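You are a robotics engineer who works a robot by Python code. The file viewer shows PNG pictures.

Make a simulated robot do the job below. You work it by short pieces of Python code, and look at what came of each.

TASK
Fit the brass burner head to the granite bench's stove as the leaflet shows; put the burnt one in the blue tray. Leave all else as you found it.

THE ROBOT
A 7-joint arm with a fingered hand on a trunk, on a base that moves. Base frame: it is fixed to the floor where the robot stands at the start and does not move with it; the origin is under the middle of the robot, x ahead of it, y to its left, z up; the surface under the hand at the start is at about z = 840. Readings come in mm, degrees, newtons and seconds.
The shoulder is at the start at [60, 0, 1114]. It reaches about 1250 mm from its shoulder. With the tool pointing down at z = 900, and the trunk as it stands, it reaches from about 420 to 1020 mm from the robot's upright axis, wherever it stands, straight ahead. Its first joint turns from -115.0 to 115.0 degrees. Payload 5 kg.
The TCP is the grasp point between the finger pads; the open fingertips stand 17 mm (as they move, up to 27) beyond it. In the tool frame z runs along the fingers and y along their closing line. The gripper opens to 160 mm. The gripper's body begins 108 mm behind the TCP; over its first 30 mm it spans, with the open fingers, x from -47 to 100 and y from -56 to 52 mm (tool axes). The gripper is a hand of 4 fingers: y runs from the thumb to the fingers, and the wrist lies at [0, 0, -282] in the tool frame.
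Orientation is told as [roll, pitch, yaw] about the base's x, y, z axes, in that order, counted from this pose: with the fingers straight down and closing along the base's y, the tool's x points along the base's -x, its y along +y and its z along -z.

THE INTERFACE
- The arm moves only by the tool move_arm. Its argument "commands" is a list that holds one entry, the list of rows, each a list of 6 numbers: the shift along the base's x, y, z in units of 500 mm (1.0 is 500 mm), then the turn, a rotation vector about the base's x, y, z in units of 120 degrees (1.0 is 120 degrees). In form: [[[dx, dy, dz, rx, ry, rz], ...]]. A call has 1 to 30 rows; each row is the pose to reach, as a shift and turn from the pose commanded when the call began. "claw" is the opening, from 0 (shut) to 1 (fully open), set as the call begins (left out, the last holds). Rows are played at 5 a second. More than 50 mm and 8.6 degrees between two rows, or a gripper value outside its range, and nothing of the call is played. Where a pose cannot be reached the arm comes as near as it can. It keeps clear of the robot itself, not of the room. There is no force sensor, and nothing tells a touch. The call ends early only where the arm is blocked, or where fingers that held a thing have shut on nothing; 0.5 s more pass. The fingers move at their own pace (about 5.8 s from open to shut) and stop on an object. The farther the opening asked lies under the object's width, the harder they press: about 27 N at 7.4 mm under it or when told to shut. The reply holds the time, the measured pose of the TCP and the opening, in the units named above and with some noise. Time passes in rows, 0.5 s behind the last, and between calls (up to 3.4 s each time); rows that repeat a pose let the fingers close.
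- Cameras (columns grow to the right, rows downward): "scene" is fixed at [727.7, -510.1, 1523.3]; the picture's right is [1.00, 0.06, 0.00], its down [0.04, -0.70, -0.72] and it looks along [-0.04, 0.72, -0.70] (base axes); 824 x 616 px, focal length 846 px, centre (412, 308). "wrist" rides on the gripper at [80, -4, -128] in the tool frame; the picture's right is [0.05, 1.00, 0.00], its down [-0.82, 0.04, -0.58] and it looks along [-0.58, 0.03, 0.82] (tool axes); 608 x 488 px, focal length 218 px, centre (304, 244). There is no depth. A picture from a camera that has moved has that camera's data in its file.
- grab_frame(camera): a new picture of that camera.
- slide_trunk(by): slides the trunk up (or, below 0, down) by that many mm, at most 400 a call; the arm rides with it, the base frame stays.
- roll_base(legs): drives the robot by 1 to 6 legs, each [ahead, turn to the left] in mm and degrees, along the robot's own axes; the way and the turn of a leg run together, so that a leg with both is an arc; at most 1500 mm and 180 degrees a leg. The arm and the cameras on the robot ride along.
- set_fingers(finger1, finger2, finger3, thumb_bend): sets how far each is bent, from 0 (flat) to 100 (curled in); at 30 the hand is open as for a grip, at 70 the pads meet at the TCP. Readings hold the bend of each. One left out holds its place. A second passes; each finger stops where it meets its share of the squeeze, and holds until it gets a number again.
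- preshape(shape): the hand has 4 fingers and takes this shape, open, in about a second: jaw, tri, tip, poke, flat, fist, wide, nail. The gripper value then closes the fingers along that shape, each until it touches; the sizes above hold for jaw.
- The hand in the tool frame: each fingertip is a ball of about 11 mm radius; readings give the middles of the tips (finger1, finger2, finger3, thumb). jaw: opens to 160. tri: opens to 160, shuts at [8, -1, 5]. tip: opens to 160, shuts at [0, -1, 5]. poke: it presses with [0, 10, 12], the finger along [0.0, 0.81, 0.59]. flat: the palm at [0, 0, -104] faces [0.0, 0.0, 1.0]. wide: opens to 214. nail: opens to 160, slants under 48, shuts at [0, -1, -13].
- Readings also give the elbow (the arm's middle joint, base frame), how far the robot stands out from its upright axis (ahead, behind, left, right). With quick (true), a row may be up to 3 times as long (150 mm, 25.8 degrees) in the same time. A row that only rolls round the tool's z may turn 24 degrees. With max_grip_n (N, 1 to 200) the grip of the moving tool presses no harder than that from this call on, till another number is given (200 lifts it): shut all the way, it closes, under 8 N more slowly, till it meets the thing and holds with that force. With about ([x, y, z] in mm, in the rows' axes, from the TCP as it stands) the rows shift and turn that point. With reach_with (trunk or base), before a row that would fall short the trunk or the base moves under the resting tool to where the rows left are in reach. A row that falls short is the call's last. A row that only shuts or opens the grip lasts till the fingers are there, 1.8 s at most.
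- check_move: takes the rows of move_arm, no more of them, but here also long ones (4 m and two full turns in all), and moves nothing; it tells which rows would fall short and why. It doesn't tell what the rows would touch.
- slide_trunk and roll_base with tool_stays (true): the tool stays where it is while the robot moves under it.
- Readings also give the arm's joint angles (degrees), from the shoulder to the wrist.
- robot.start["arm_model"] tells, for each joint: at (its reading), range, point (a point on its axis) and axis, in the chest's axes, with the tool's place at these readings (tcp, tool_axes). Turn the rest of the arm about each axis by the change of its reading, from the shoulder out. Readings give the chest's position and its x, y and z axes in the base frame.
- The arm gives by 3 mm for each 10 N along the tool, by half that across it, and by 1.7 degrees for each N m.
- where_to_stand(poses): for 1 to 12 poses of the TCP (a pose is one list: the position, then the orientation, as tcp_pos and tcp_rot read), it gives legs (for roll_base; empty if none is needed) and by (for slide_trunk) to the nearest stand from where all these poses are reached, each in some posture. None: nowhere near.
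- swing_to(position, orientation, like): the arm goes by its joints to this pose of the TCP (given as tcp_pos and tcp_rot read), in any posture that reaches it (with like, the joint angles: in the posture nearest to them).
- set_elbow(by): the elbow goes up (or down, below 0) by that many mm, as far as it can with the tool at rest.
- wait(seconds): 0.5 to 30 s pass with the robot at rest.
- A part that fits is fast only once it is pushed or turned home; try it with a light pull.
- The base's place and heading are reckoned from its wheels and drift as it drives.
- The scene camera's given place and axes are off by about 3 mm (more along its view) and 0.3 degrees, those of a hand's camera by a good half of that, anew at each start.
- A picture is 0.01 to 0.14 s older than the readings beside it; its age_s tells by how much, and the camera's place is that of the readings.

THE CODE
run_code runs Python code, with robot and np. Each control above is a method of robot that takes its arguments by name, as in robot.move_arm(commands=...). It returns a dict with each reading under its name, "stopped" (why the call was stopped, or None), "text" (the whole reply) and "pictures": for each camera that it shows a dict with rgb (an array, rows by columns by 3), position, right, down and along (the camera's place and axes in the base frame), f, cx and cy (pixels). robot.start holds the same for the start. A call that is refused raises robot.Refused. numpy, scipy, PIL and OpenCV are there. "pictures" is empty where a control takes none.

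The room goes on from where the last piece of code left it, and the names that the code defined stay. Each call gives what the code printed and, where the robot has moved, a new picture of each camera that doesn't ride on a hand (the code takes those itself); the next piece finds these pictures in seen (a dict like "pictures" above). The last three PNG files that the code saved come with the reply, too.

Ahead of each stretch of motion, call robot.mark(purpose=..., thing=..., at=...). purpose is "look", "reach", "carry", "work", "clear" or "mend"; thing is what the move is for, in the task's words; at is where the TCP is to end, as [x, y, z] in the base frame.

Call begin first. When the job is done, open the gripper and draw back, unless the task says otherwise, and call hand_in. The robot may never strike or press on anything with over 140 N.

Request:
begin()

```text
The code runs in /workdir/runs/start0.
time_s: 0.0
tcp_pos: [620.9, 197.3, 1029.3]
tcp_rot: [0.0, 0.0, 0.0]
grip_width: 159.9
shape: jaw
bend: [30.0, 30.0, 30.0, 30.0]
fingertips: [[29.5, 90.8, 6.9], [0.4, 90.3, 6.9], [-29.3, 90.4, 7.1], [-0.8, -92.8, 4.2]]
joint angles: [4.0, 21.9, 28.7, 109.5, -13.1, 51.9, -58.9]
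elbow: [282.8, 5.2, 1564.2]
trunk travel left (down, up): [-469.0, 521.0]
robot x, y, heading: [-0.2, 0.4, -0.2]
stands out: [687.0, 310.0, 350.0, 350.0]
chest position: [0.4, 0.8, 1114.0]
chest axes: [[1.0, 0.0, -0.0001], [0.0, 1.0, -0.0001], [0.0001, 0.0001, 1.0]]
at 0 s; pictures: scene
```

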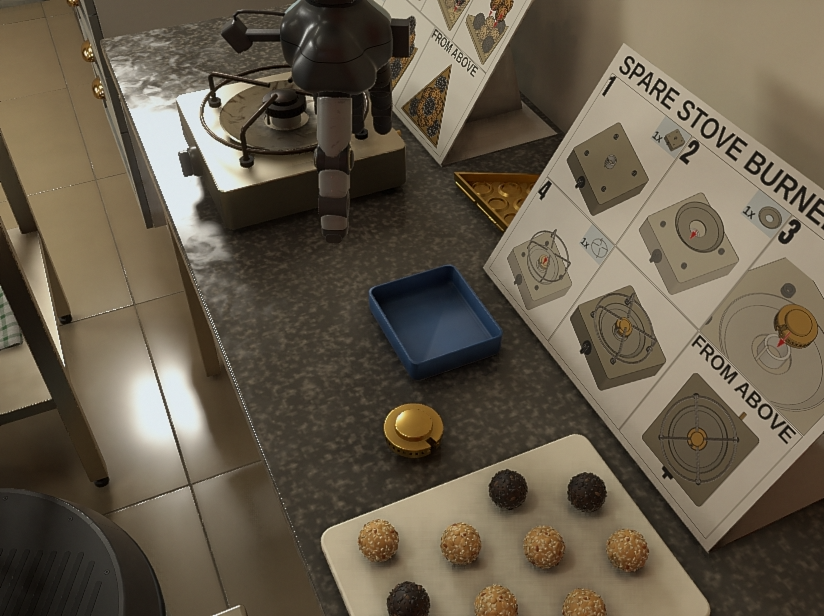

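```python
from PIL import Image
import cv2, json
print(robot.start.keys())
print(robot.start['arm_model'])
s=robot.grab_frame(camera='scene')['pictures']['scene']
w=robot.grab_frame(camera='wrist')['pictures']['wrist']
for p in (s,w):
    print({k:v for k,v in p.items() if k!='rgb'})
def crop(p,box,sc,name):
    im=Image.fromarray(p['rgb'] if isinstance(p,dict) else p).crop(box)
    im=im.resize((int(im.width*sc),int(im.height*sc)),Image.BICUBIC); im.save(name)
crop(s,(480,40,824,560),2.5,'a.png')
crop(s,(160,0,440,250),4,'b.png')
crop(w,(0,0,608,488),2,'c.png')
s0=s;w0=w
```

```text
dict_keys(['stopped', 'text', 'time_s', 'tcp_pos', 'tcp_rot', 'grip_width', 'shape', 'bend', 'fingertips', 'joint angles', 'elbow', 'trunk travel left (down, up)', 'robot x, y, heading', 'stands out', 'chest position', 'chest axes', 'pictures', 'arm_model'])
{'at': [4.04, 21.89, 28.73, 109.46, -13.14, 51.87, -58.89], 'range': [[-112.0, 112.0], [-18.0, 155.0], [-147.0, 147.0], [2.0, 147.0], [-164.0, 164.0], [-115.0, 115.0], [-172.0, 172.0]], 'point': [[59.9, -0.1, -99.9], [59.9, -0.1, 0.1], [115.6, -4.1, 139.0], [282.1, 4.9, 449.2], [408.7, 69.9, 391.2], [619.7, 197.3, 197.8], [619.7, 197.4, 127.8]], 'axis': [[0.0001, 0.0001, -1.0], [0.0705, 0.9975, 0.0001], [0.3718, -0.0264, 0.9279], [-0.383, 0.9062, 0.1793], [0.6734, 0.4067, -0.6173], [-0.5167, 0.8561, 0.0004], [0.0, 0.0005, -1.0]], 'slides': [False, False, False, False, False, False, False], 'tcp': [619.7, 197.5, -83.9], 'tool_axes': [[-1.0, -0.0001, 0.0], [-0.0001, 1.0, 0.0005], [0.0, 0.0005, -1.0]]}
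{'position': array([ 727.7, -510.1, 1523.3]), 'right': array([0.9984, 0.057 , 0.    ]), 'down': array([ 0.0398, -0.6961, -0.7169]), 'along': array([-0.0409,  0.7157, -0.6972]), 'f': 846.2, 'cx': 412.0, 'cy': 308.0, 'age_s': 0.094}
{'position': array([ 539.6,  193.4, 1159.3]), 'right': array([-0.0524,  0.9987,  0.0011]), 'down': array([0.8148, 0.0422, 0.5782]), 'along': array([ 0.5774,  0.0312, -0.8159]), 'f': 218.3, 'cx': 304.0, 'cy': 244.0, 'age_s': 0.042}
at 0 s; pictures: a.png, b.png, c.png
```

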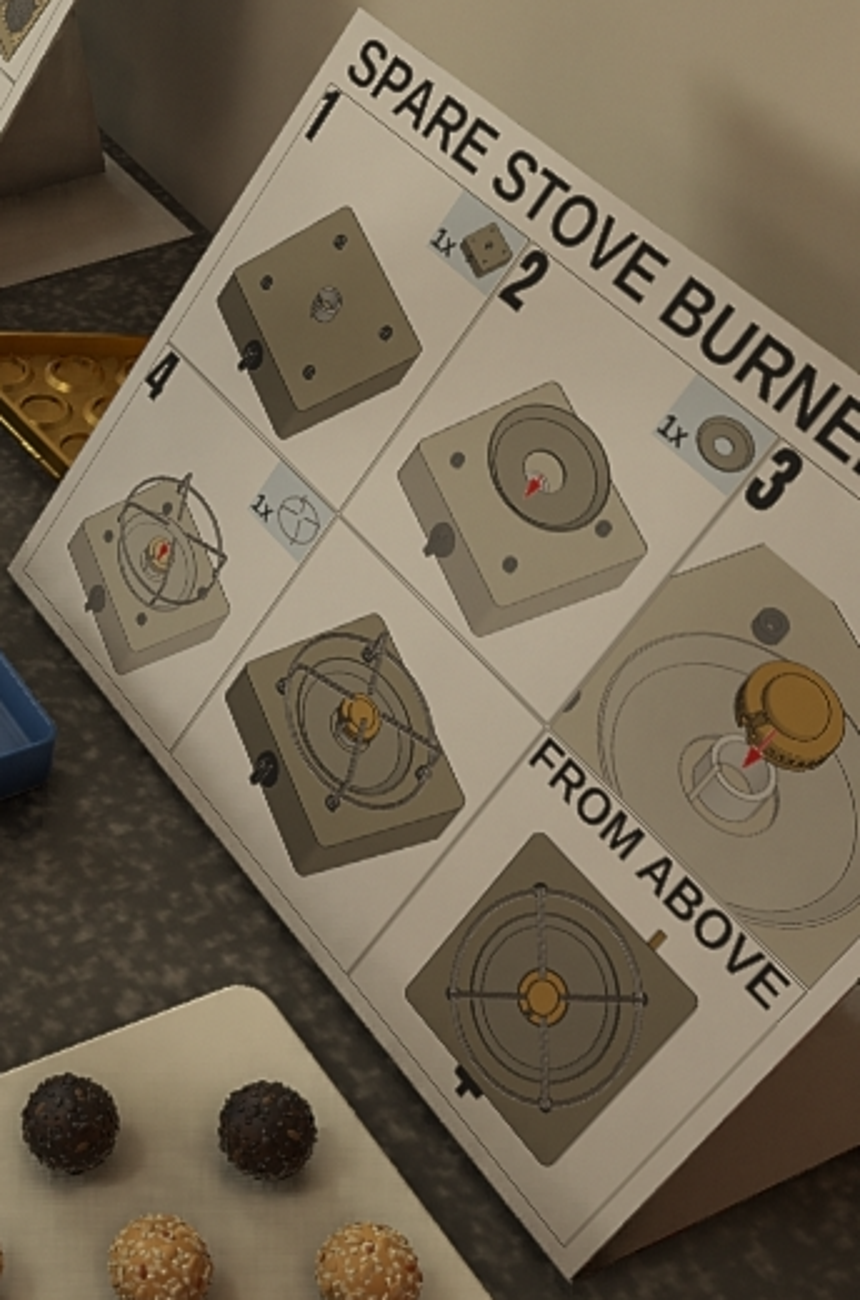

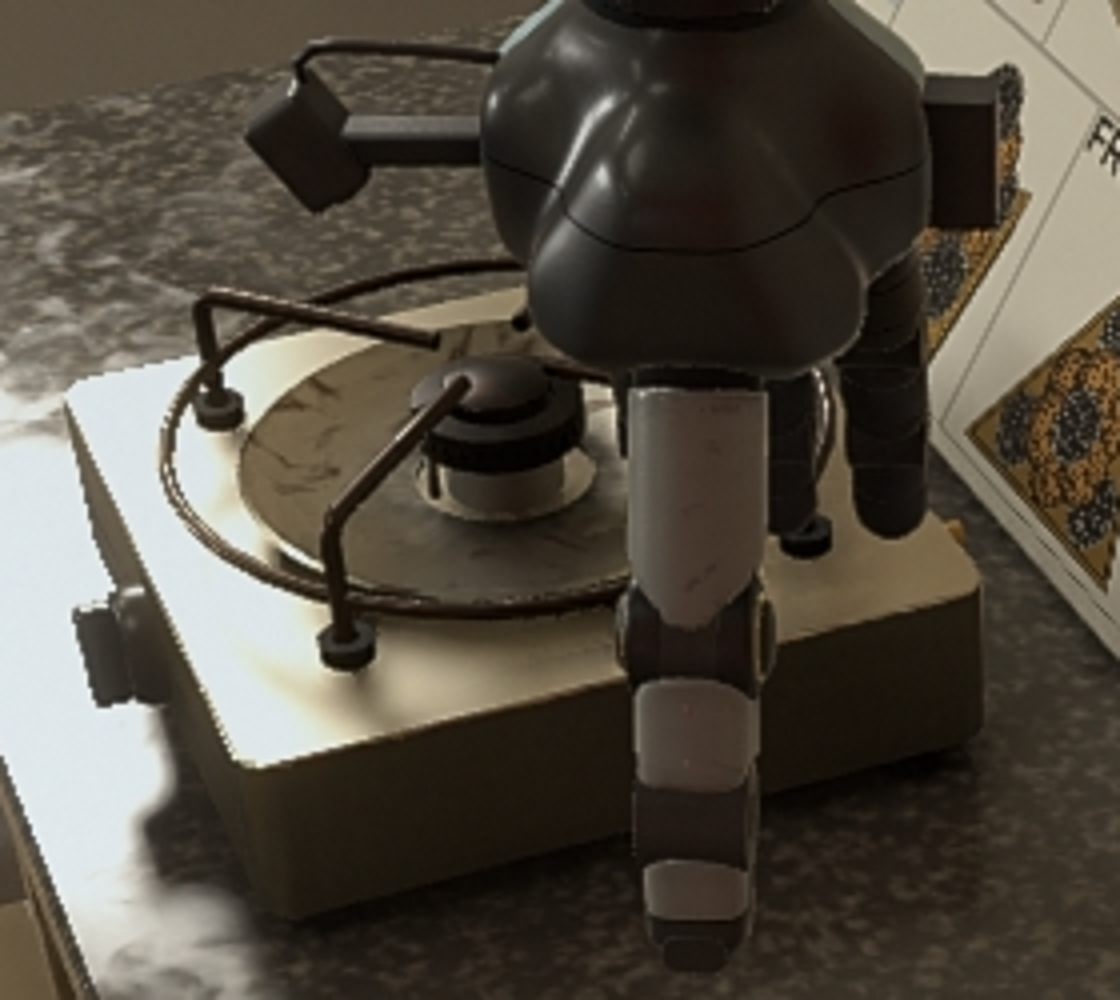

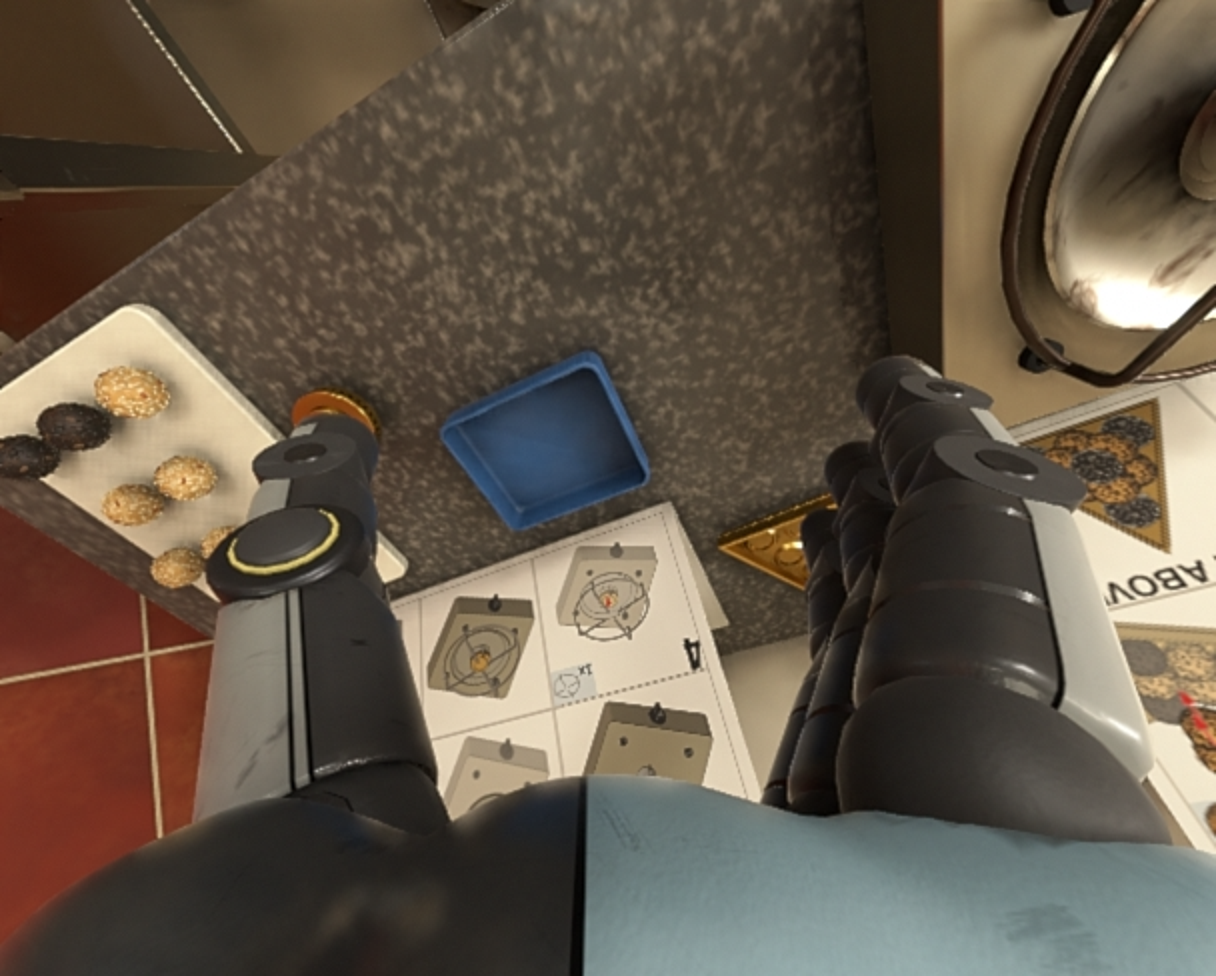

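```python
def avg(cam,n=8):
    ps=[robot.grab_frame(camera=cam)['pictures'][cam] for _ in range(n)]
    p=dict(ps[-1]); p['rgb']=np.clip(np.mean([q['rgb'].astype(float) for q in ps],0),0,255).astype(np.uint8)
    for k in ('position','right','down','along'): p[k]=np.mean([q[k] for q in ps],0)
    return p
def ray(p,u,v):
    d=p['along']+p['right']*(u-p['cx'])/p['f']+p['down']*(v-p['cy'])/p['f']
    return d/np.linalg.norm(d)
def onz(p,u,v,z):
    d=ray(p,u,v); return p['position']+d*(z-p['position'][2])/d[2]
def proj(p,X):
    d=np.asarray(X,float)-p['position']; z=d@p['along']
    return np.stack([p['cx']+p['f']*(d@p['right'])/z,p['cy']+p['f']*(d@p['down'])/z],-1)
def tri(obs):
    A=np.zeros((3,3));b=np.zeros(3)
    for p,u,v in obs:
        d=ray(p,u,v);M=np.eye(3)-np.outer(d,d);A+=M;b+=M@p['position']
    X=np.linalg.solve(A,b)
    return X,[np.round(proj(p,X)-[u,v],1) for p,u,v in obs]
def crop(p,box,sc,name,gam=1.0):
    a=p['rgb'] if isinstance(p,dict) else p
    a=(255*(a/255.)**gam).astype(np.uint8)
    im=Image.fromarray(a).crop(box)
    im=im.resize((int(im.width*sc),int(im.height*sc)),Image.LANCZOS); im.save(name)
s0=avg('scene');w0=avg('wrist')
crop(s0,(690,250,824,430),6,'a.png',0.8)
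crop(s0,(370,390,460,470),10,'b.png',0.7)
crop(s0,(235,65,335,145),11,'c.png',0.6)
print(robot.grab_frame(camera='scene')['text'])
```

```text
taken
at 0 s; pictures: a.png, b.png, c.png
```

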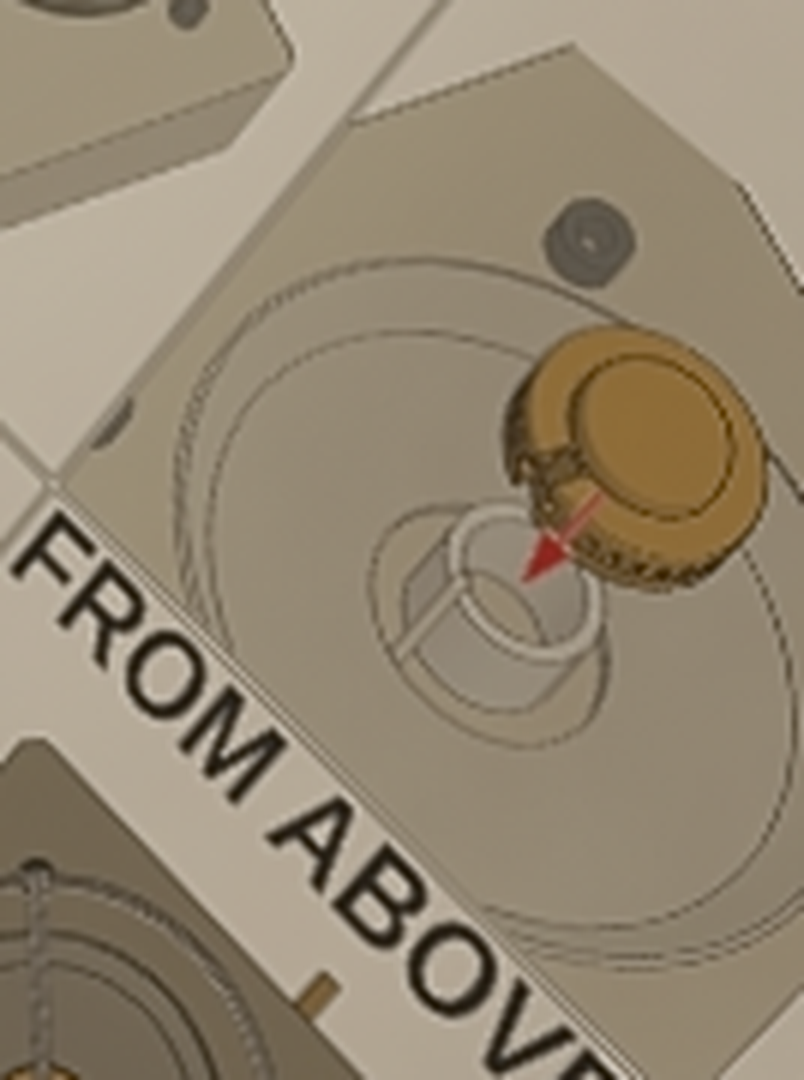

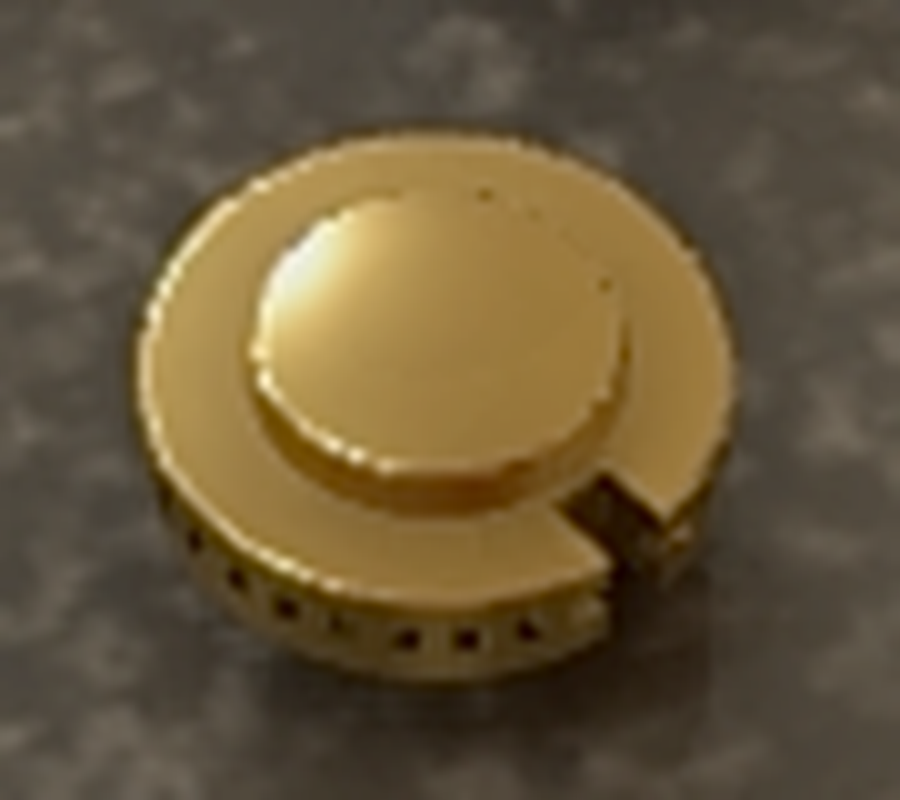

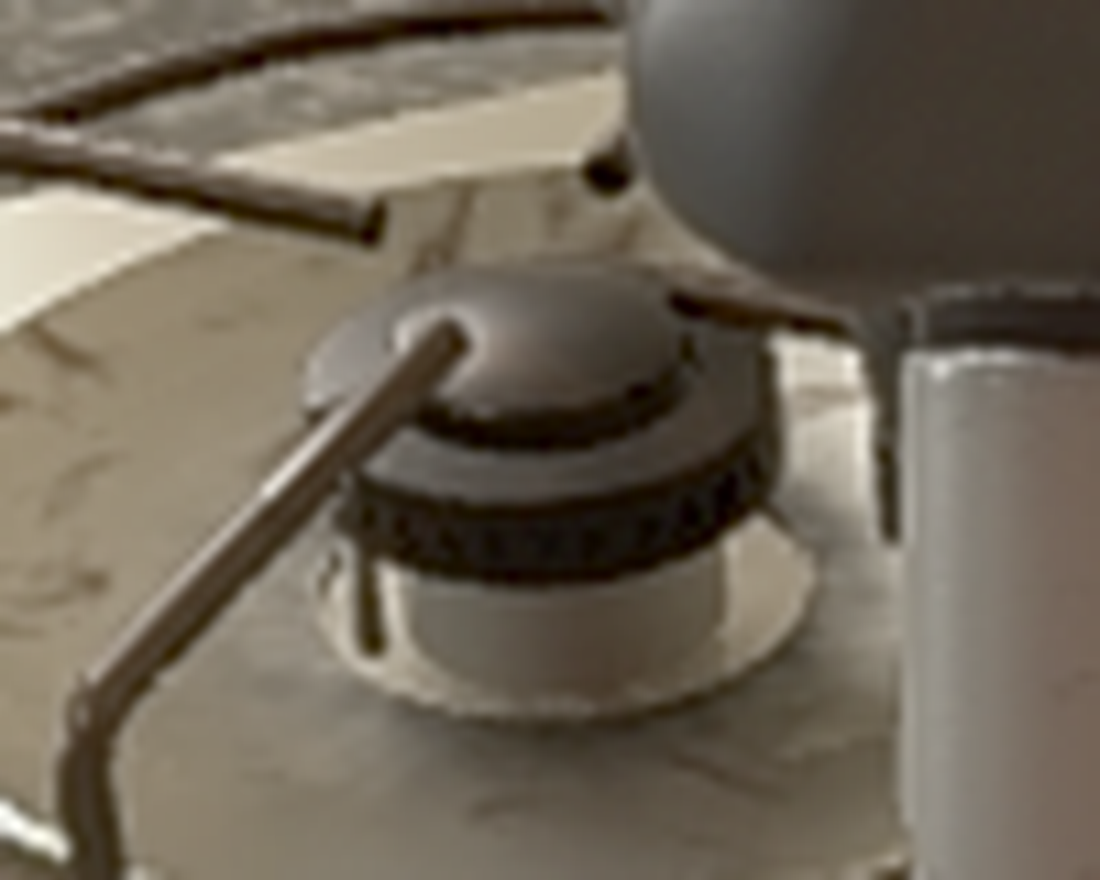

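```python
np.set_printoptions(precision=1,suppress=True,linewidth=150)
for a,b in [((369,290),(593,352)),((452,265),(650,478)),((502,335),(517,529)),((415,366),(440,430)),((484,268),(670,502)),((456,172),(720,547))]:
    print(tri([(s0,*a),(w0,b[0]/2,b[1]/2)]))
for a in [(232,229),(405,185),(100,40),(300,580),(200,310),(443,166),(560,133),(484,268),(709,550)]:
    print(a,onz(s0,*a,840))
def topview(p,z,x0,x1,y0,y1,sc,name,gam=0.7,grid=50):
    xs=np.arange(x0,x1,1/sc);ys=np.arange(y1,y0,-1/sc)
    X,Y=np.meshgrid(xs,ys);P=np.stack([X,Y,np.full_like(X,z)],-1)
    uv=proj(p,P).astype(np.float32)-0.5
    im=cv2.remap(p['rgb'],uv[...,0],uv[...,1],cv2.INTER_CUBIC)
    im=(255*(im/255.)**gam).astype(np.uint8)
    if grid:
        for x in range(int(np.ceil(x0/grid))*grid,int(x1),grid):
            c=int((x-x0)*sc);cv2.line(im,(c,0),(c,8),(0,255,255),1);cv2.putText(im,str(x),(c+2,20),0,0.35,(0,255,255),1)
            for y in range(int(np.ceil(y0/grid))*grid,int(y1),grid):
                r=int((y1-y)*sc);cv2.drawMarker(im,(c,r),(0,255,255),0,5)
        for y in range(int(np.ceil(y0/grid))*grid,int(y1),grid):
            r=int((y1-y)*sc);cv2.putText(im,str(y),(2,r),0,0.35,(0,255,255),1)
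    Image.fromarray(im).save(name);return im
topview(s0,840,300,1100,-250,800,1.2,'a.png');
crop(s0,(165,50,420,240),5,'b.png',0.7)
crop(s0,(560,270,770,520),5,'c.png',0.7)
```

```text
(array([637.1, 189.3, 866.6]), [array([-1.5,  0.7]), array([0.5, 1.4])])
(array([732.5, 237.1, 869.1]), [array([ 0.5, -0.5]), array([-0.2, -0.5])])
(array([789.8, 126.9, 869.8]), [array([ 1.5, -1.3]), array([-0.5, -1.1])])
(array([698. ,  76.5, 868.7]), [array([ 0.6, -0.4]), array([-0.2, -0.5])])
(array([771.9, 260.9, 846.3]), [array([ 0.9, -1. ]), array([-0.4, -0.8])])
(array([727.8, 277.1, 963.6]), [array([-4.1,  5.8]), array([3.3, 5.7])])
(232, 229) [449.1 323.1 840. ]
(405, 185) [664.4 430.6 840. ]
(100, 40) [114.9 819.9 840. ]
(300, 580) [ 609.7 -153.3  840. ]
(200, 310) [443.3 174.1 840. ]
(443, 166) [714.7 478.4 840. ]
(560, 133) [883.9 572.4 840. ]
(484, 268) [771.1 266.1 840. ]
(709, 550) [ 970.7 -103.7  840. ]
at 0 s; pictures: a.png, b.png, c.png
```

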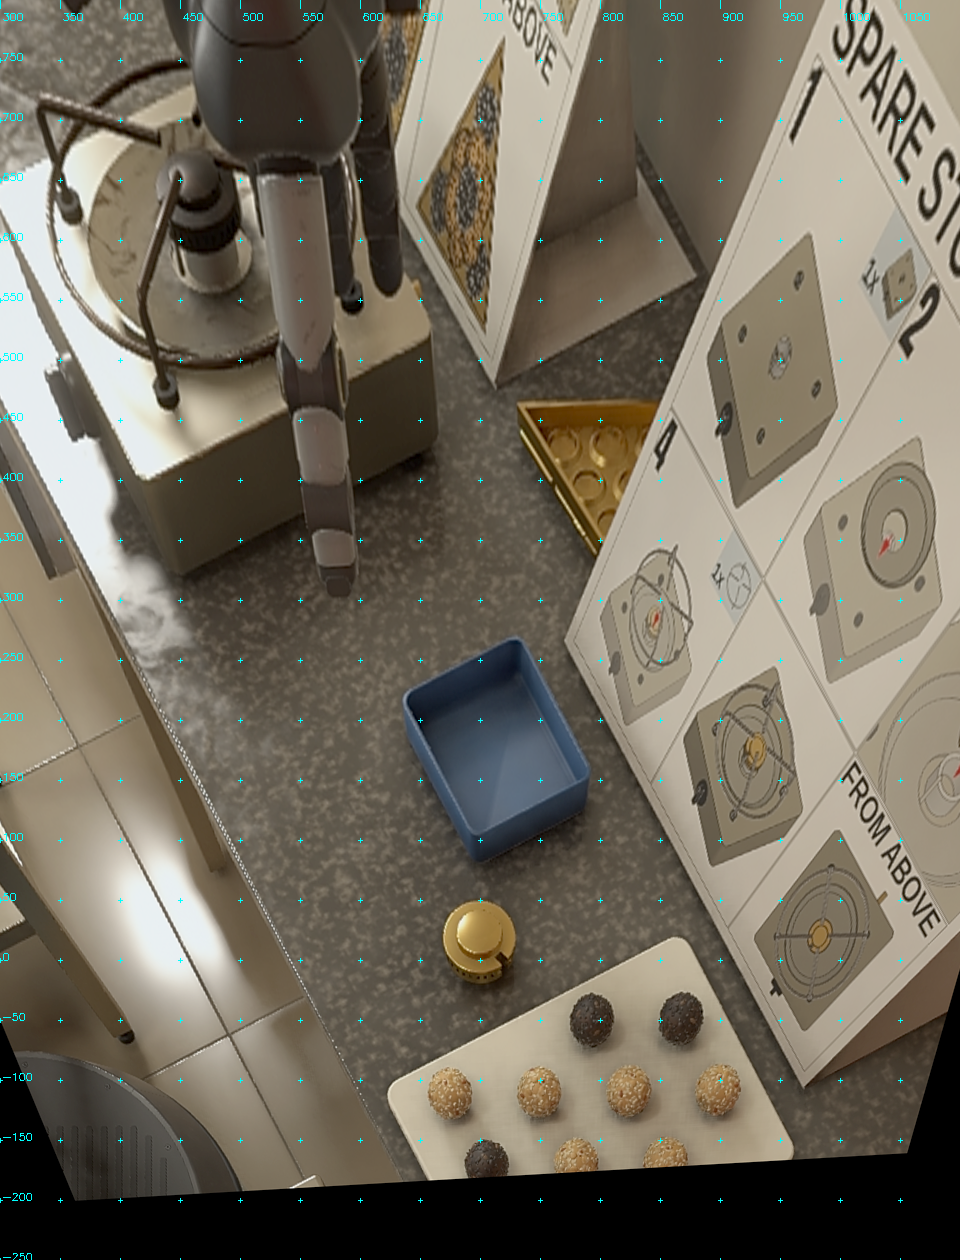

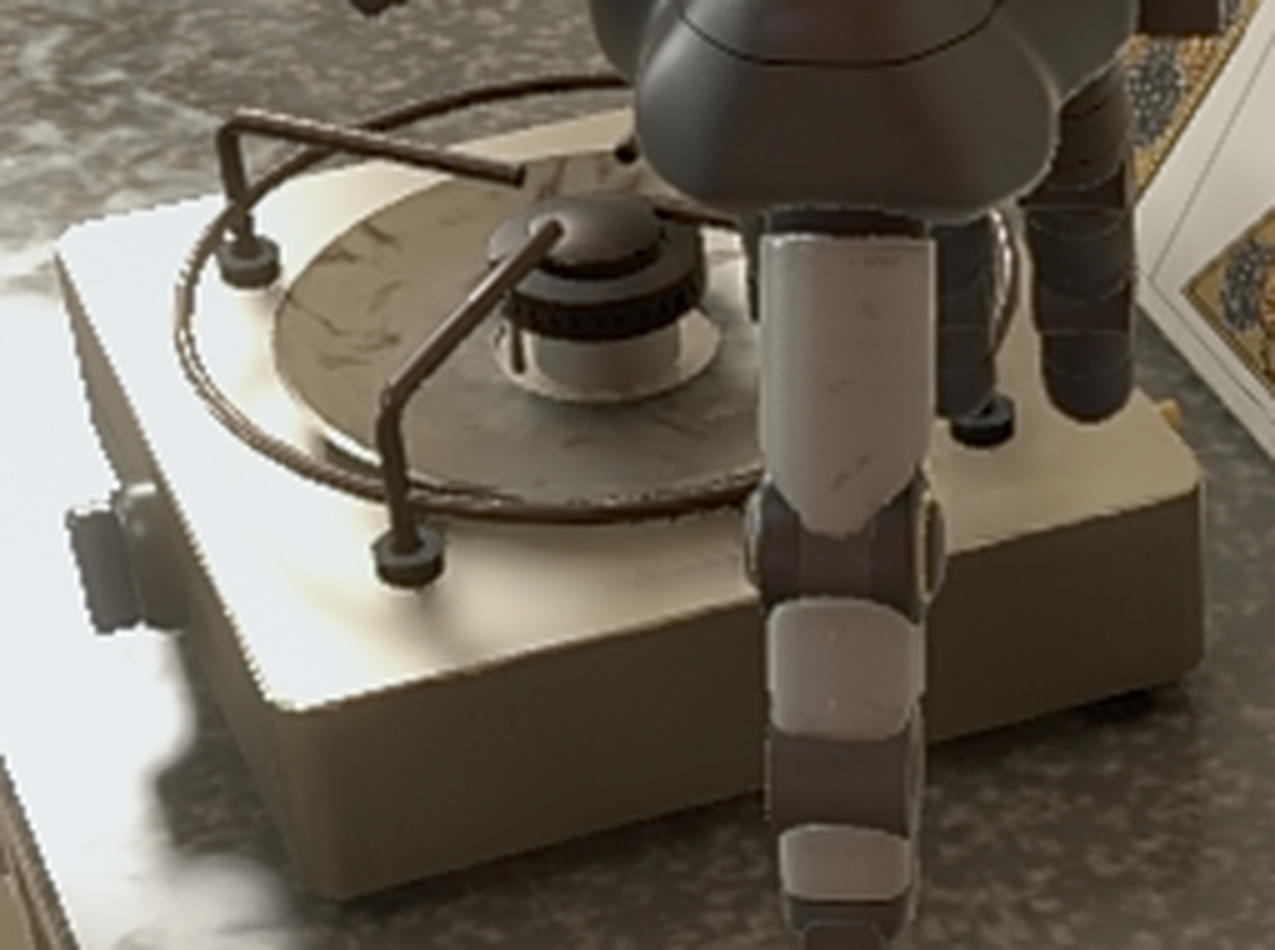

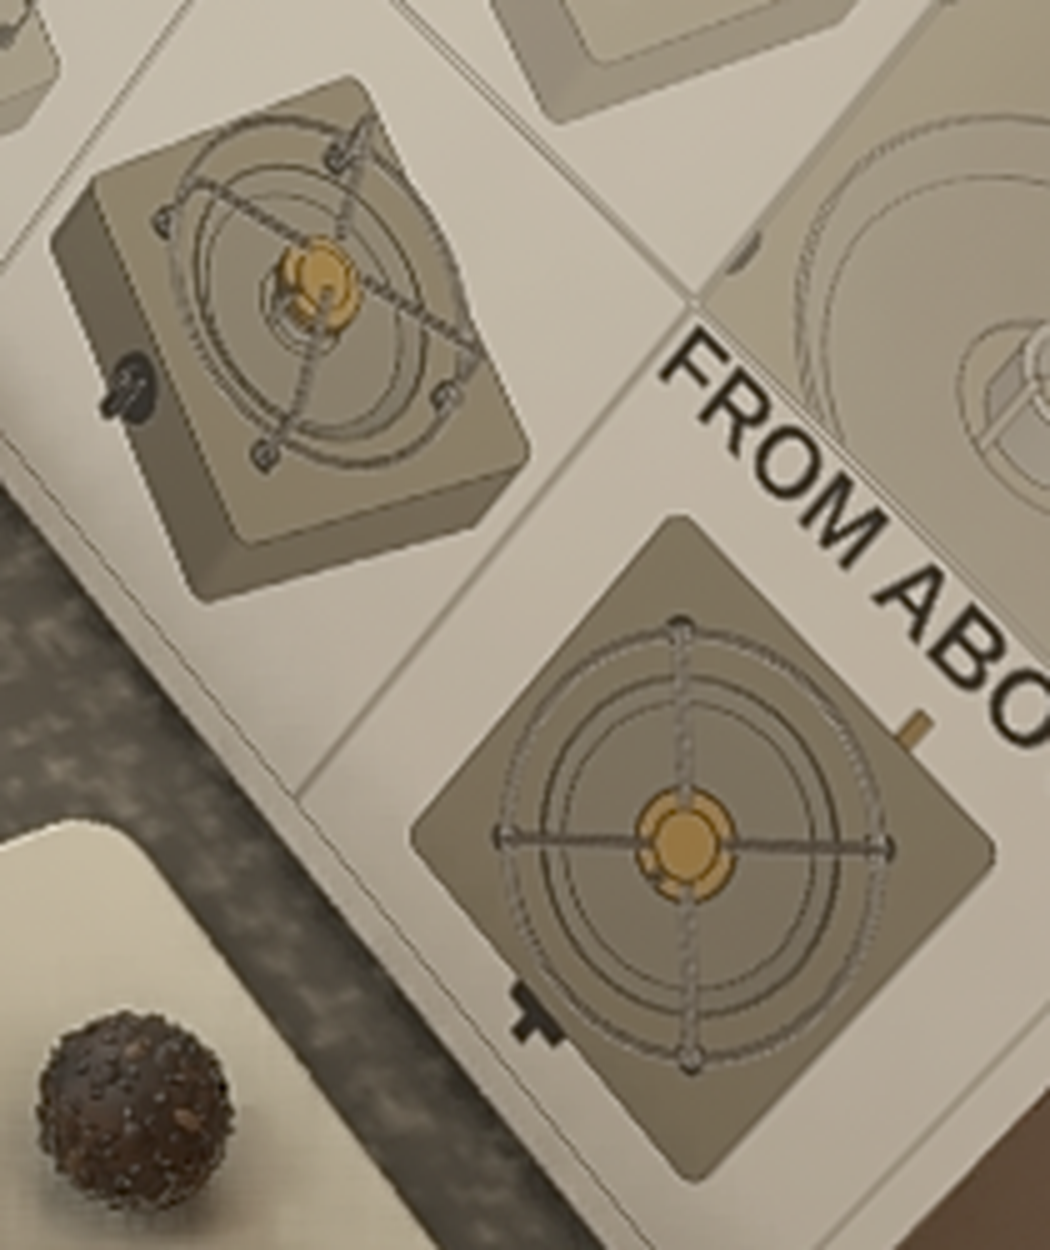

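```python
from scipy.optimize import least_squares
from scipy.spatial.transform import Rotation as Rot
def S(u,v): return np.array([165+u/5,50+v/5])
def pol(c,r,a,z): 
    a=np.radians(a); return np.stack(np.broadcast_arrays(c[0]+r*np.cos(a),c[1]+r*np.sin(a),z),-1).astype(float)
ringS=[S(*q) for q in [(183,320),(200,385),(260,450),(340,485),(480,510),(600,514),(700,503),(1010,260),(1000,330),(600,80),(500,92),(420,110),(290,170),(205,250)]]
crop(w0,(470,0,608,220),5,'a.png',0.7)
def res(x):
    cx,cy,a,R,zs,zr,zt,ri=x;c=(cx,cy);r=[]
    for k,q in [(0,(408,545)),(-1,(249,255)),(1,(983,412))]: r+=list(proj(s0,pol(c,R,a+90*k,zs))-S(*q))
    for k,q in [(0,(388,402)),(-1,(226,120))]: r+=list(proj(s0,pol(c,R,a+90*k,zt))-S(*q))
    for k,q in [(0,(556,230)),(-1,(521,178)),(1,(655,211)),(2,(625,153))]: r+=list(proj(s0,pol(c,ri,a+90*k,zt))-S(*q))
    ring=pol(c,R,np.arange(0,360,0.2),zr)
    uv=proj(s0,ring)
    for q in ringS: r.append(np.min(np.linalg.norm(uv-q,axis=1)))
    uv=proj(w0,ring)
    for q in [(1009,260),(1020,190),(1050,100),(1022,325)]: r.append(np.min(np.linalg.norm(uv-np.array(q)/2,axis=1)))
    r+=list(proj(w0,pol(c,R,a+90,zs))-np.array([1043,355])/2)
    r+=list(proj(w0,pol(c,R,a+90,zt))-np.array([1120,383])/2)
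    return np.array(r)
o=least_squares(res,[497,475,-108,105,920,940,965,22]);print(o.x,o.fun)
g0=o.x
```

```text
[ 501.5  479.  -107.1  110.6  912.   927.   954.6   20.1] [ 0.8  0.9 -0.2  0.2  0.5 -0.7  0.1  0.5 -0.7 -0.8  0.1 -0.8  0.4 -0.5  1.  -1.7  0.  -0.1  0.1  0.4  1.4  0.7  0.3  0.1  0.2  0.9  0.3  0.1  0.1
  0.2  0.2  0.1  0.2  1.6  0.7  1.8  1.  -1.3 -1.9 -1.2]
at 0 s; pictures: a.png
```

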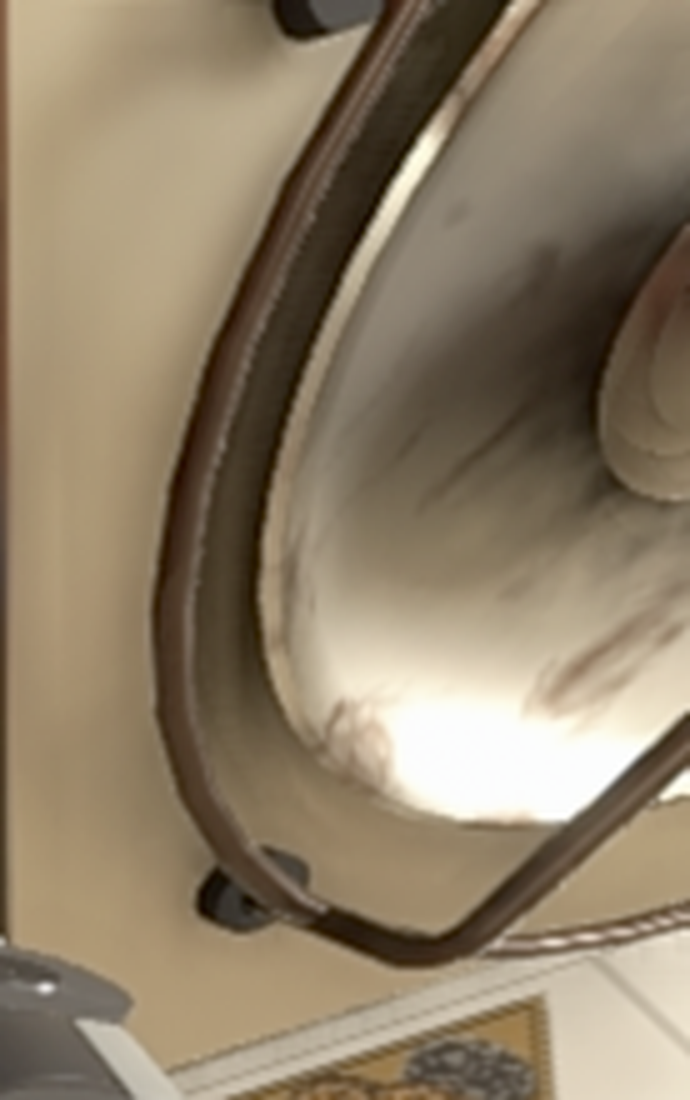

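```python
R0=np.diag([-1.,1,-1])
cmd={'p':np.array([620.,197.4,1030.]),'R':Rot.identity()}
def Ry(y): return y if isinstance(y,Rot) else Rot.from_euler('z',y,degrees=True)
def rows_of(poses):
    return [list((np.asarray(p)-cmd['p'])/500)+list((R*cmd['R'].inv()).as_rotvec(degrees=True)/120) for p,R in poses]
def plan(pts,yaw=None,step=38,astep=7,rad=40,rspan=(0,1),minrows=2):
    P=[cmd['p']]+[np.array(p,float) for p in pts]
    D=[P[0]]
    for i in range(1,len(P)-1):
        a,b,c=P[i-1],P[i],P[i+1];la,lc=np.linalg.norm(a-b),np.linalg.norm(c-b)
        r=min(rad,la/2,lc/2);A=b+(a-b)/la*r;C=b+(c-b)/lc*r
        D+=[(1-t)**2*A+2*t*(1-t)*b+t*t*C for t in np.linspace(0,1,12)]
    D.append(P[-1]);D=np.array(D)
    s=np.r_[0,np.cumsum(np.linalg.norm(np.diff(D,axis=0),axis=1)+1e-9)]
    R1=cmd['R'] if yaw is None else Ry(yaw)
    rv=(R1*cmd['R'].inv()).as_rotvec(degrees=True)
    n=max(minrows,int(np.ceil(1.3*s[-1]/step)),int(np.ceil(1.3*np.linalg.norm(rv)/astep/(rspan[1]-rspan[0]))))
    t=np.linspace(0,1,201);v=np.minimum(1,np.minimum(t,1-t)/0.23+0.05);u=np.cumsum(v);u=(u-u[0])/(u[-1]-u[0])
    U=np.interp(np.arange(1,n+1)/n,t,u)
    return [(np.array([np.interp(k*s[-1],s,D[:,j]) for j in range(3)]),Rot.from_rotvec(rv*np.clip((k-rspan[0])/(rspan[1]-rspan[0]),0,1),degrees=True)*cmd['R']) for k in U]
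def play(poses,**kw):
    global last
    last=robot.move_arm(commands=[[[float(x) for x in r] for r in rows_of(poses)]],**kw)
    cmd['p'],cmd['R']=np.array(poses[-1][0],float),poses[-1][1]
    print('cmd',cmd['p'],cmd['R'].as_euler('xyz',degrees=True),'rows',len(poses))
    show(last);return last
def show(r):
    print({k:r.get(k) for k in ('stopped','time_s','tcp_pos','tcp_rot','grip_width','bend','fingertips','joint angles','elbow')})
    if r['stopped']: print(r['text'])
def go(pts,yaw=None,claw=None,grip=None,**kw):
    k={}
    if claw is not None:k['claw']=claw
    if grip is not None:k['max_grip_n']=grip
    return play(plan(pts,yaw,**kw),**k)
def check(poses):
    print(robot.check_move(commands=[[[float(x) for x in r] for r in rows_of([(p,Ry(y)) for p,y in poses])]])['text'])
gB=pol(g0[:2],66,163,955);print(gB)
check([(gB+[0,0,75],-17),(gB,-17),(gB+[0,0,80],-17),(gB+[-125,245,80],-17),(gB+[-125,245,-66],-17),(gB+[-125,245,60],-17),([501,479,1010],-10),([501,479,935],-10),([501,479,1010],-10),([714,157,980],27),([714,157,870],27),([714,157,950],27),([700,5,950],95),([700,5,860],95),([700,5,1000],95),([501,479,1000],-10)])
topview(s0,840,50,750,400,1100,1.4,'a.png');
print(robot.grab_frame(camera='wrist').keys())
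print([robot.grab_frame(camera='wrist')['pictures']['wrist']['position'] for _ in range(4)])
```

```text
[438.4 498.3 955. ]
every row is in reach
fingertips at the last pose, as now bent (base frame): [[487.0, 573.0, 993.0], [516.0, 568.0, 993.0], [546.0, 563.0, 993.0], [485.0, 389.0, 996.0]]
dict_keys(['stopped', 'text', 'taken', 'pictures'])
[array([ 539.6,  193.4, 1159.3]), array([ 539.6,  193.4, 1159.3]), array([ 539.6,  193.4, 1159.3]), array([ 539.6,  193.4, 1159.3])]
at 0 s; pictures: scene, a.png
```

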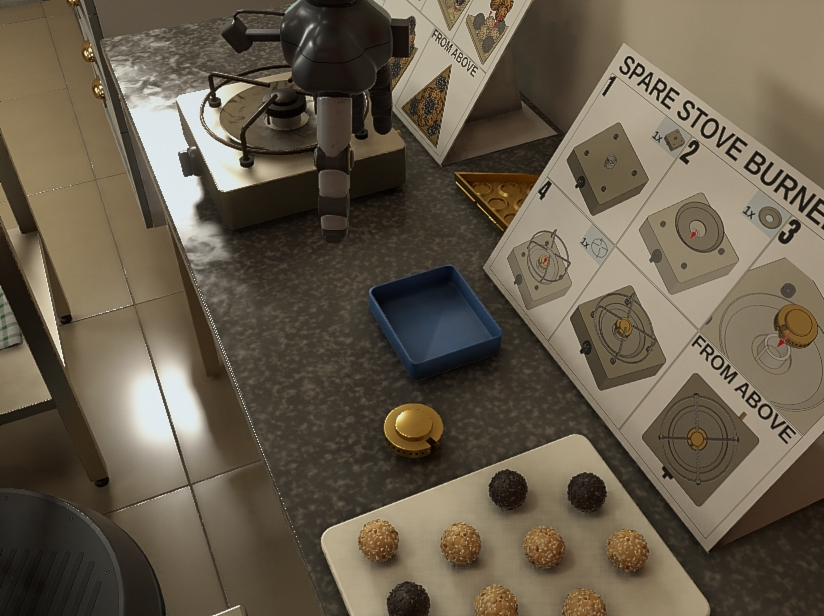

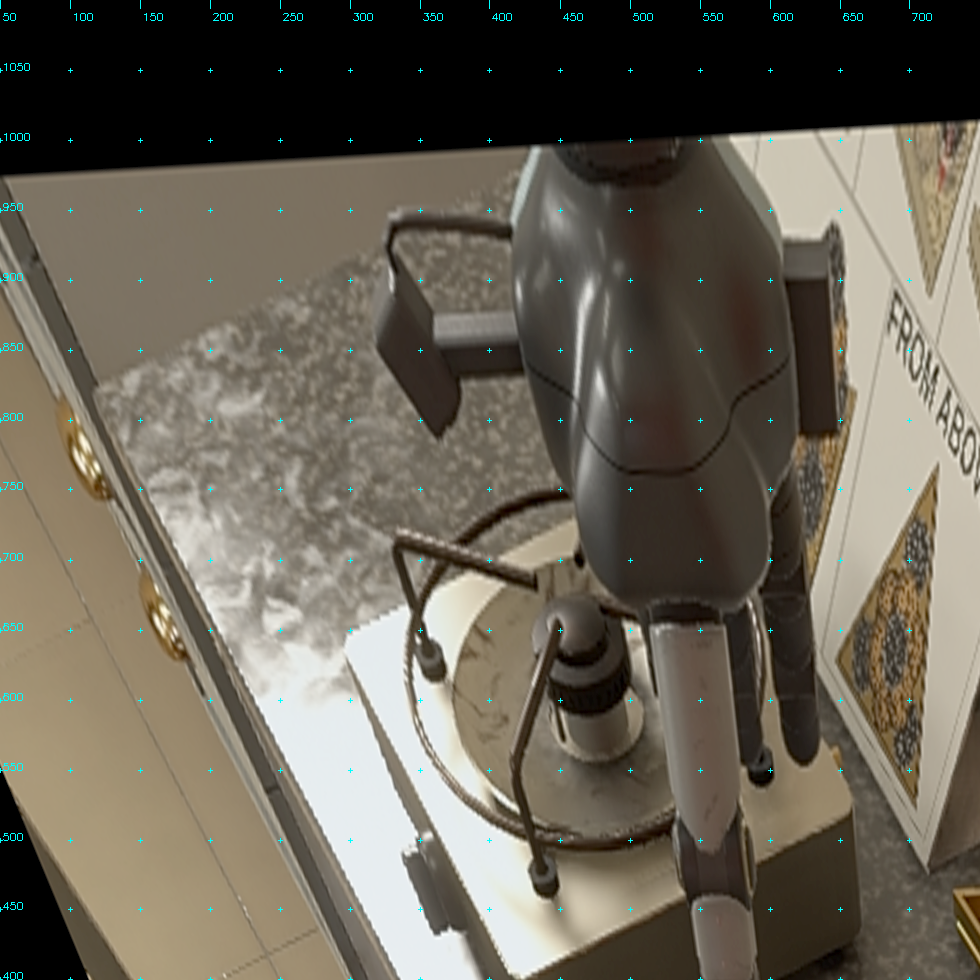

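```python
robot.mark(purpose='reach',thing='pan support of the stove',at=[438,498,957])
go([[438.4,498.3,1015]],yaw=-17,claw=0.28,step=34)
s1=avg('scene');w1=avg('wrist')
crop(w1,(0,0,608,488),2,'a.png',0.8)
crop(s1,(165,0,420,240),4,'b.png',0.7)
```

```text
cmd [ 438.4  498.3 1015. ] [  0.   0. -17.] rows 14
{'stopped': None, 'time_s': 3.1, 'tcp_pos': [438.5, 498.8, 1015.7], 'tcp_rot': [0.0, 0.1, -16.9], 'grip_width': 44.5, 'bend': [59.0, 59.0, 59.0, 59.0], 'fingertips': [[29.7, 32.9, 4.8], [-0.2, 33.1, 6.6], [-30.7, 32.3, 5.7], [0.0, -35.1, 4.1]], 'joint angles': [-30.1, 26.2, 28.8, 105.3, -15.5, 52.4, -7.0], 'elbow': [272.1, 147.5, 1543.0]}
at 3 s; pictures: scene, a.png, b.png
```

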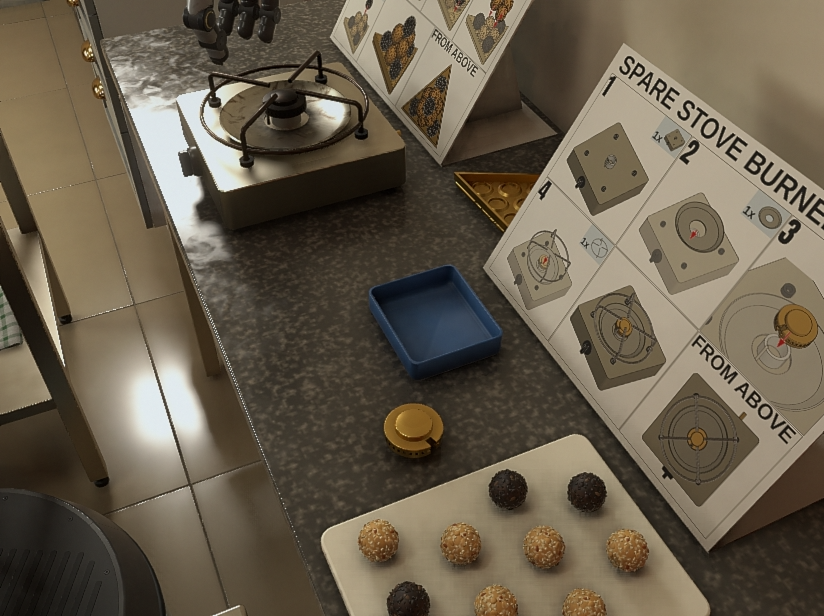

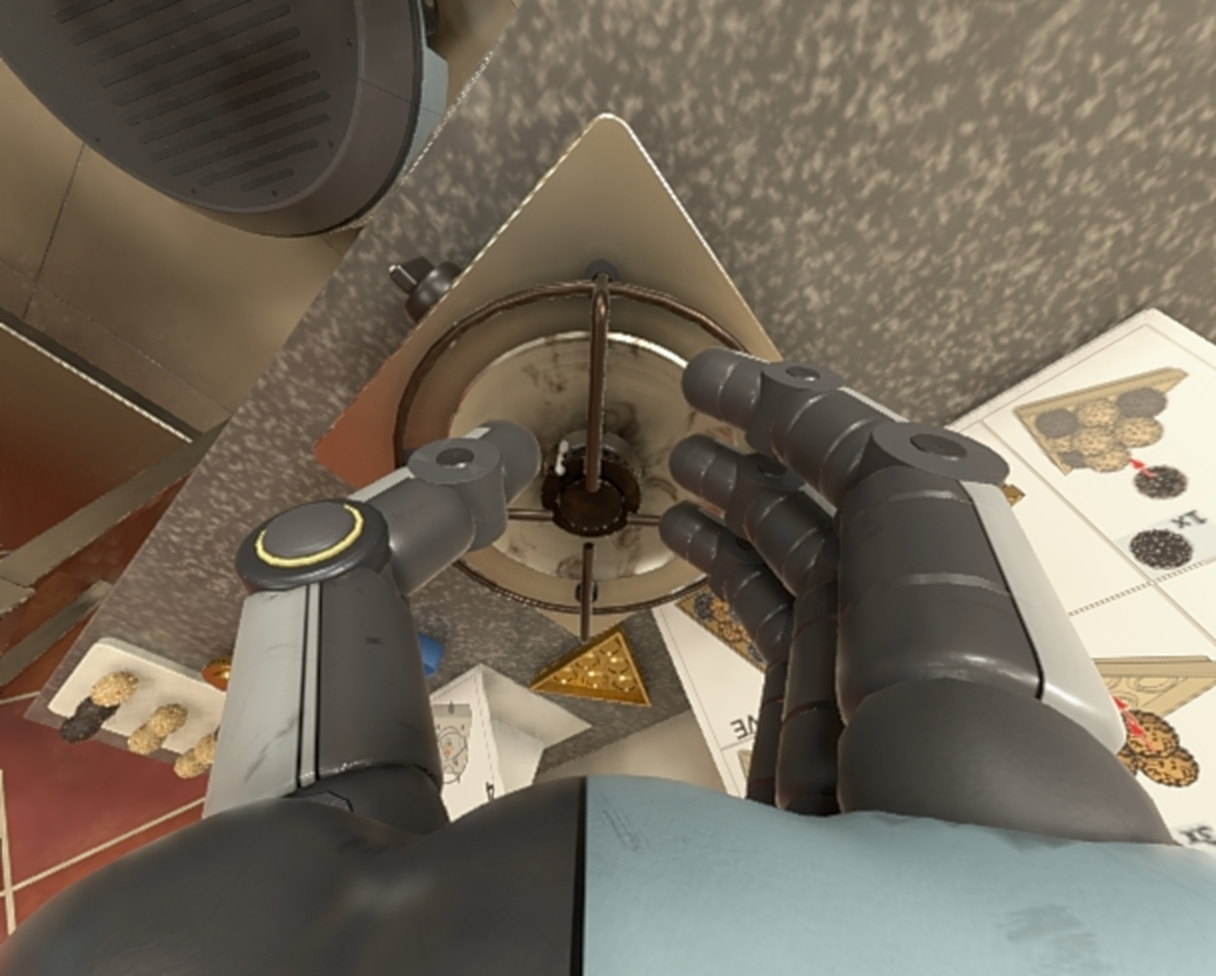

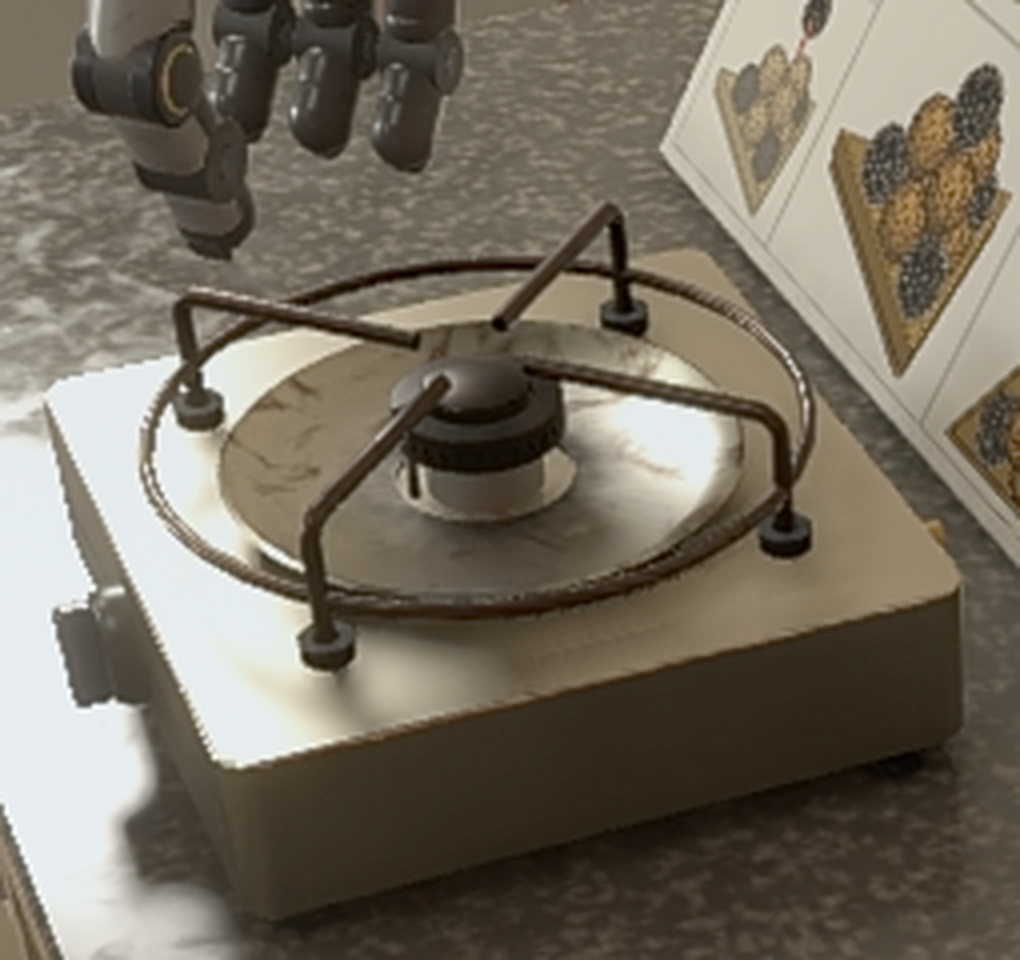

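```python
def grate_lines(g,T=None):
    cx,cy,a,R,zs,zr,zt,ri=g[:8];c=(cx,cy)
    L=[pol(c,R,np.arange(0,361,5),zr)]
    for k in range(4): L.append(np.array([pol(c,ri,a+90*k,zt),pol(c,R,a+90*k,zt),pol(c,R,a+90*k,zs)]))
    return L
def overlay(p,box,sc,name,lines,gam=0.7,col=(0,255,0)):
    a=(255*(p['rgb']/255.)**gam).astype(np.uint8)
    im=Image.fromarray(a).crop(box);im=np.array(im.resize((int(im.width*sc),int(im.height*sc)),Image.LANCZOS))
    for L in lines:
        uv=(proj(p,np.atleast_2d(L))-box[:2])*sc
        if len(uv)==1: cv2.drawMarker(im,tuple(int(x) for x in uv[0]),(255,0,0),0,10)
        else: cv2.polylines(im,[np.round(uv*16).astype(np.int32)],False,col,1,cv2.LINE_AA,4)
    Image.fromarray(im).save(name)
overlay(w1,(190,120,400,330),5,'a.png',grate_lines(g0))
overlay(s1,(190,40,380,180),6,'b.png',grate_lines(g0))
crop(w1,(255,200,335,280),12,'c.png',0.55)
```

```text
at 3 s; pictures: a.png, b.png, c.png
```

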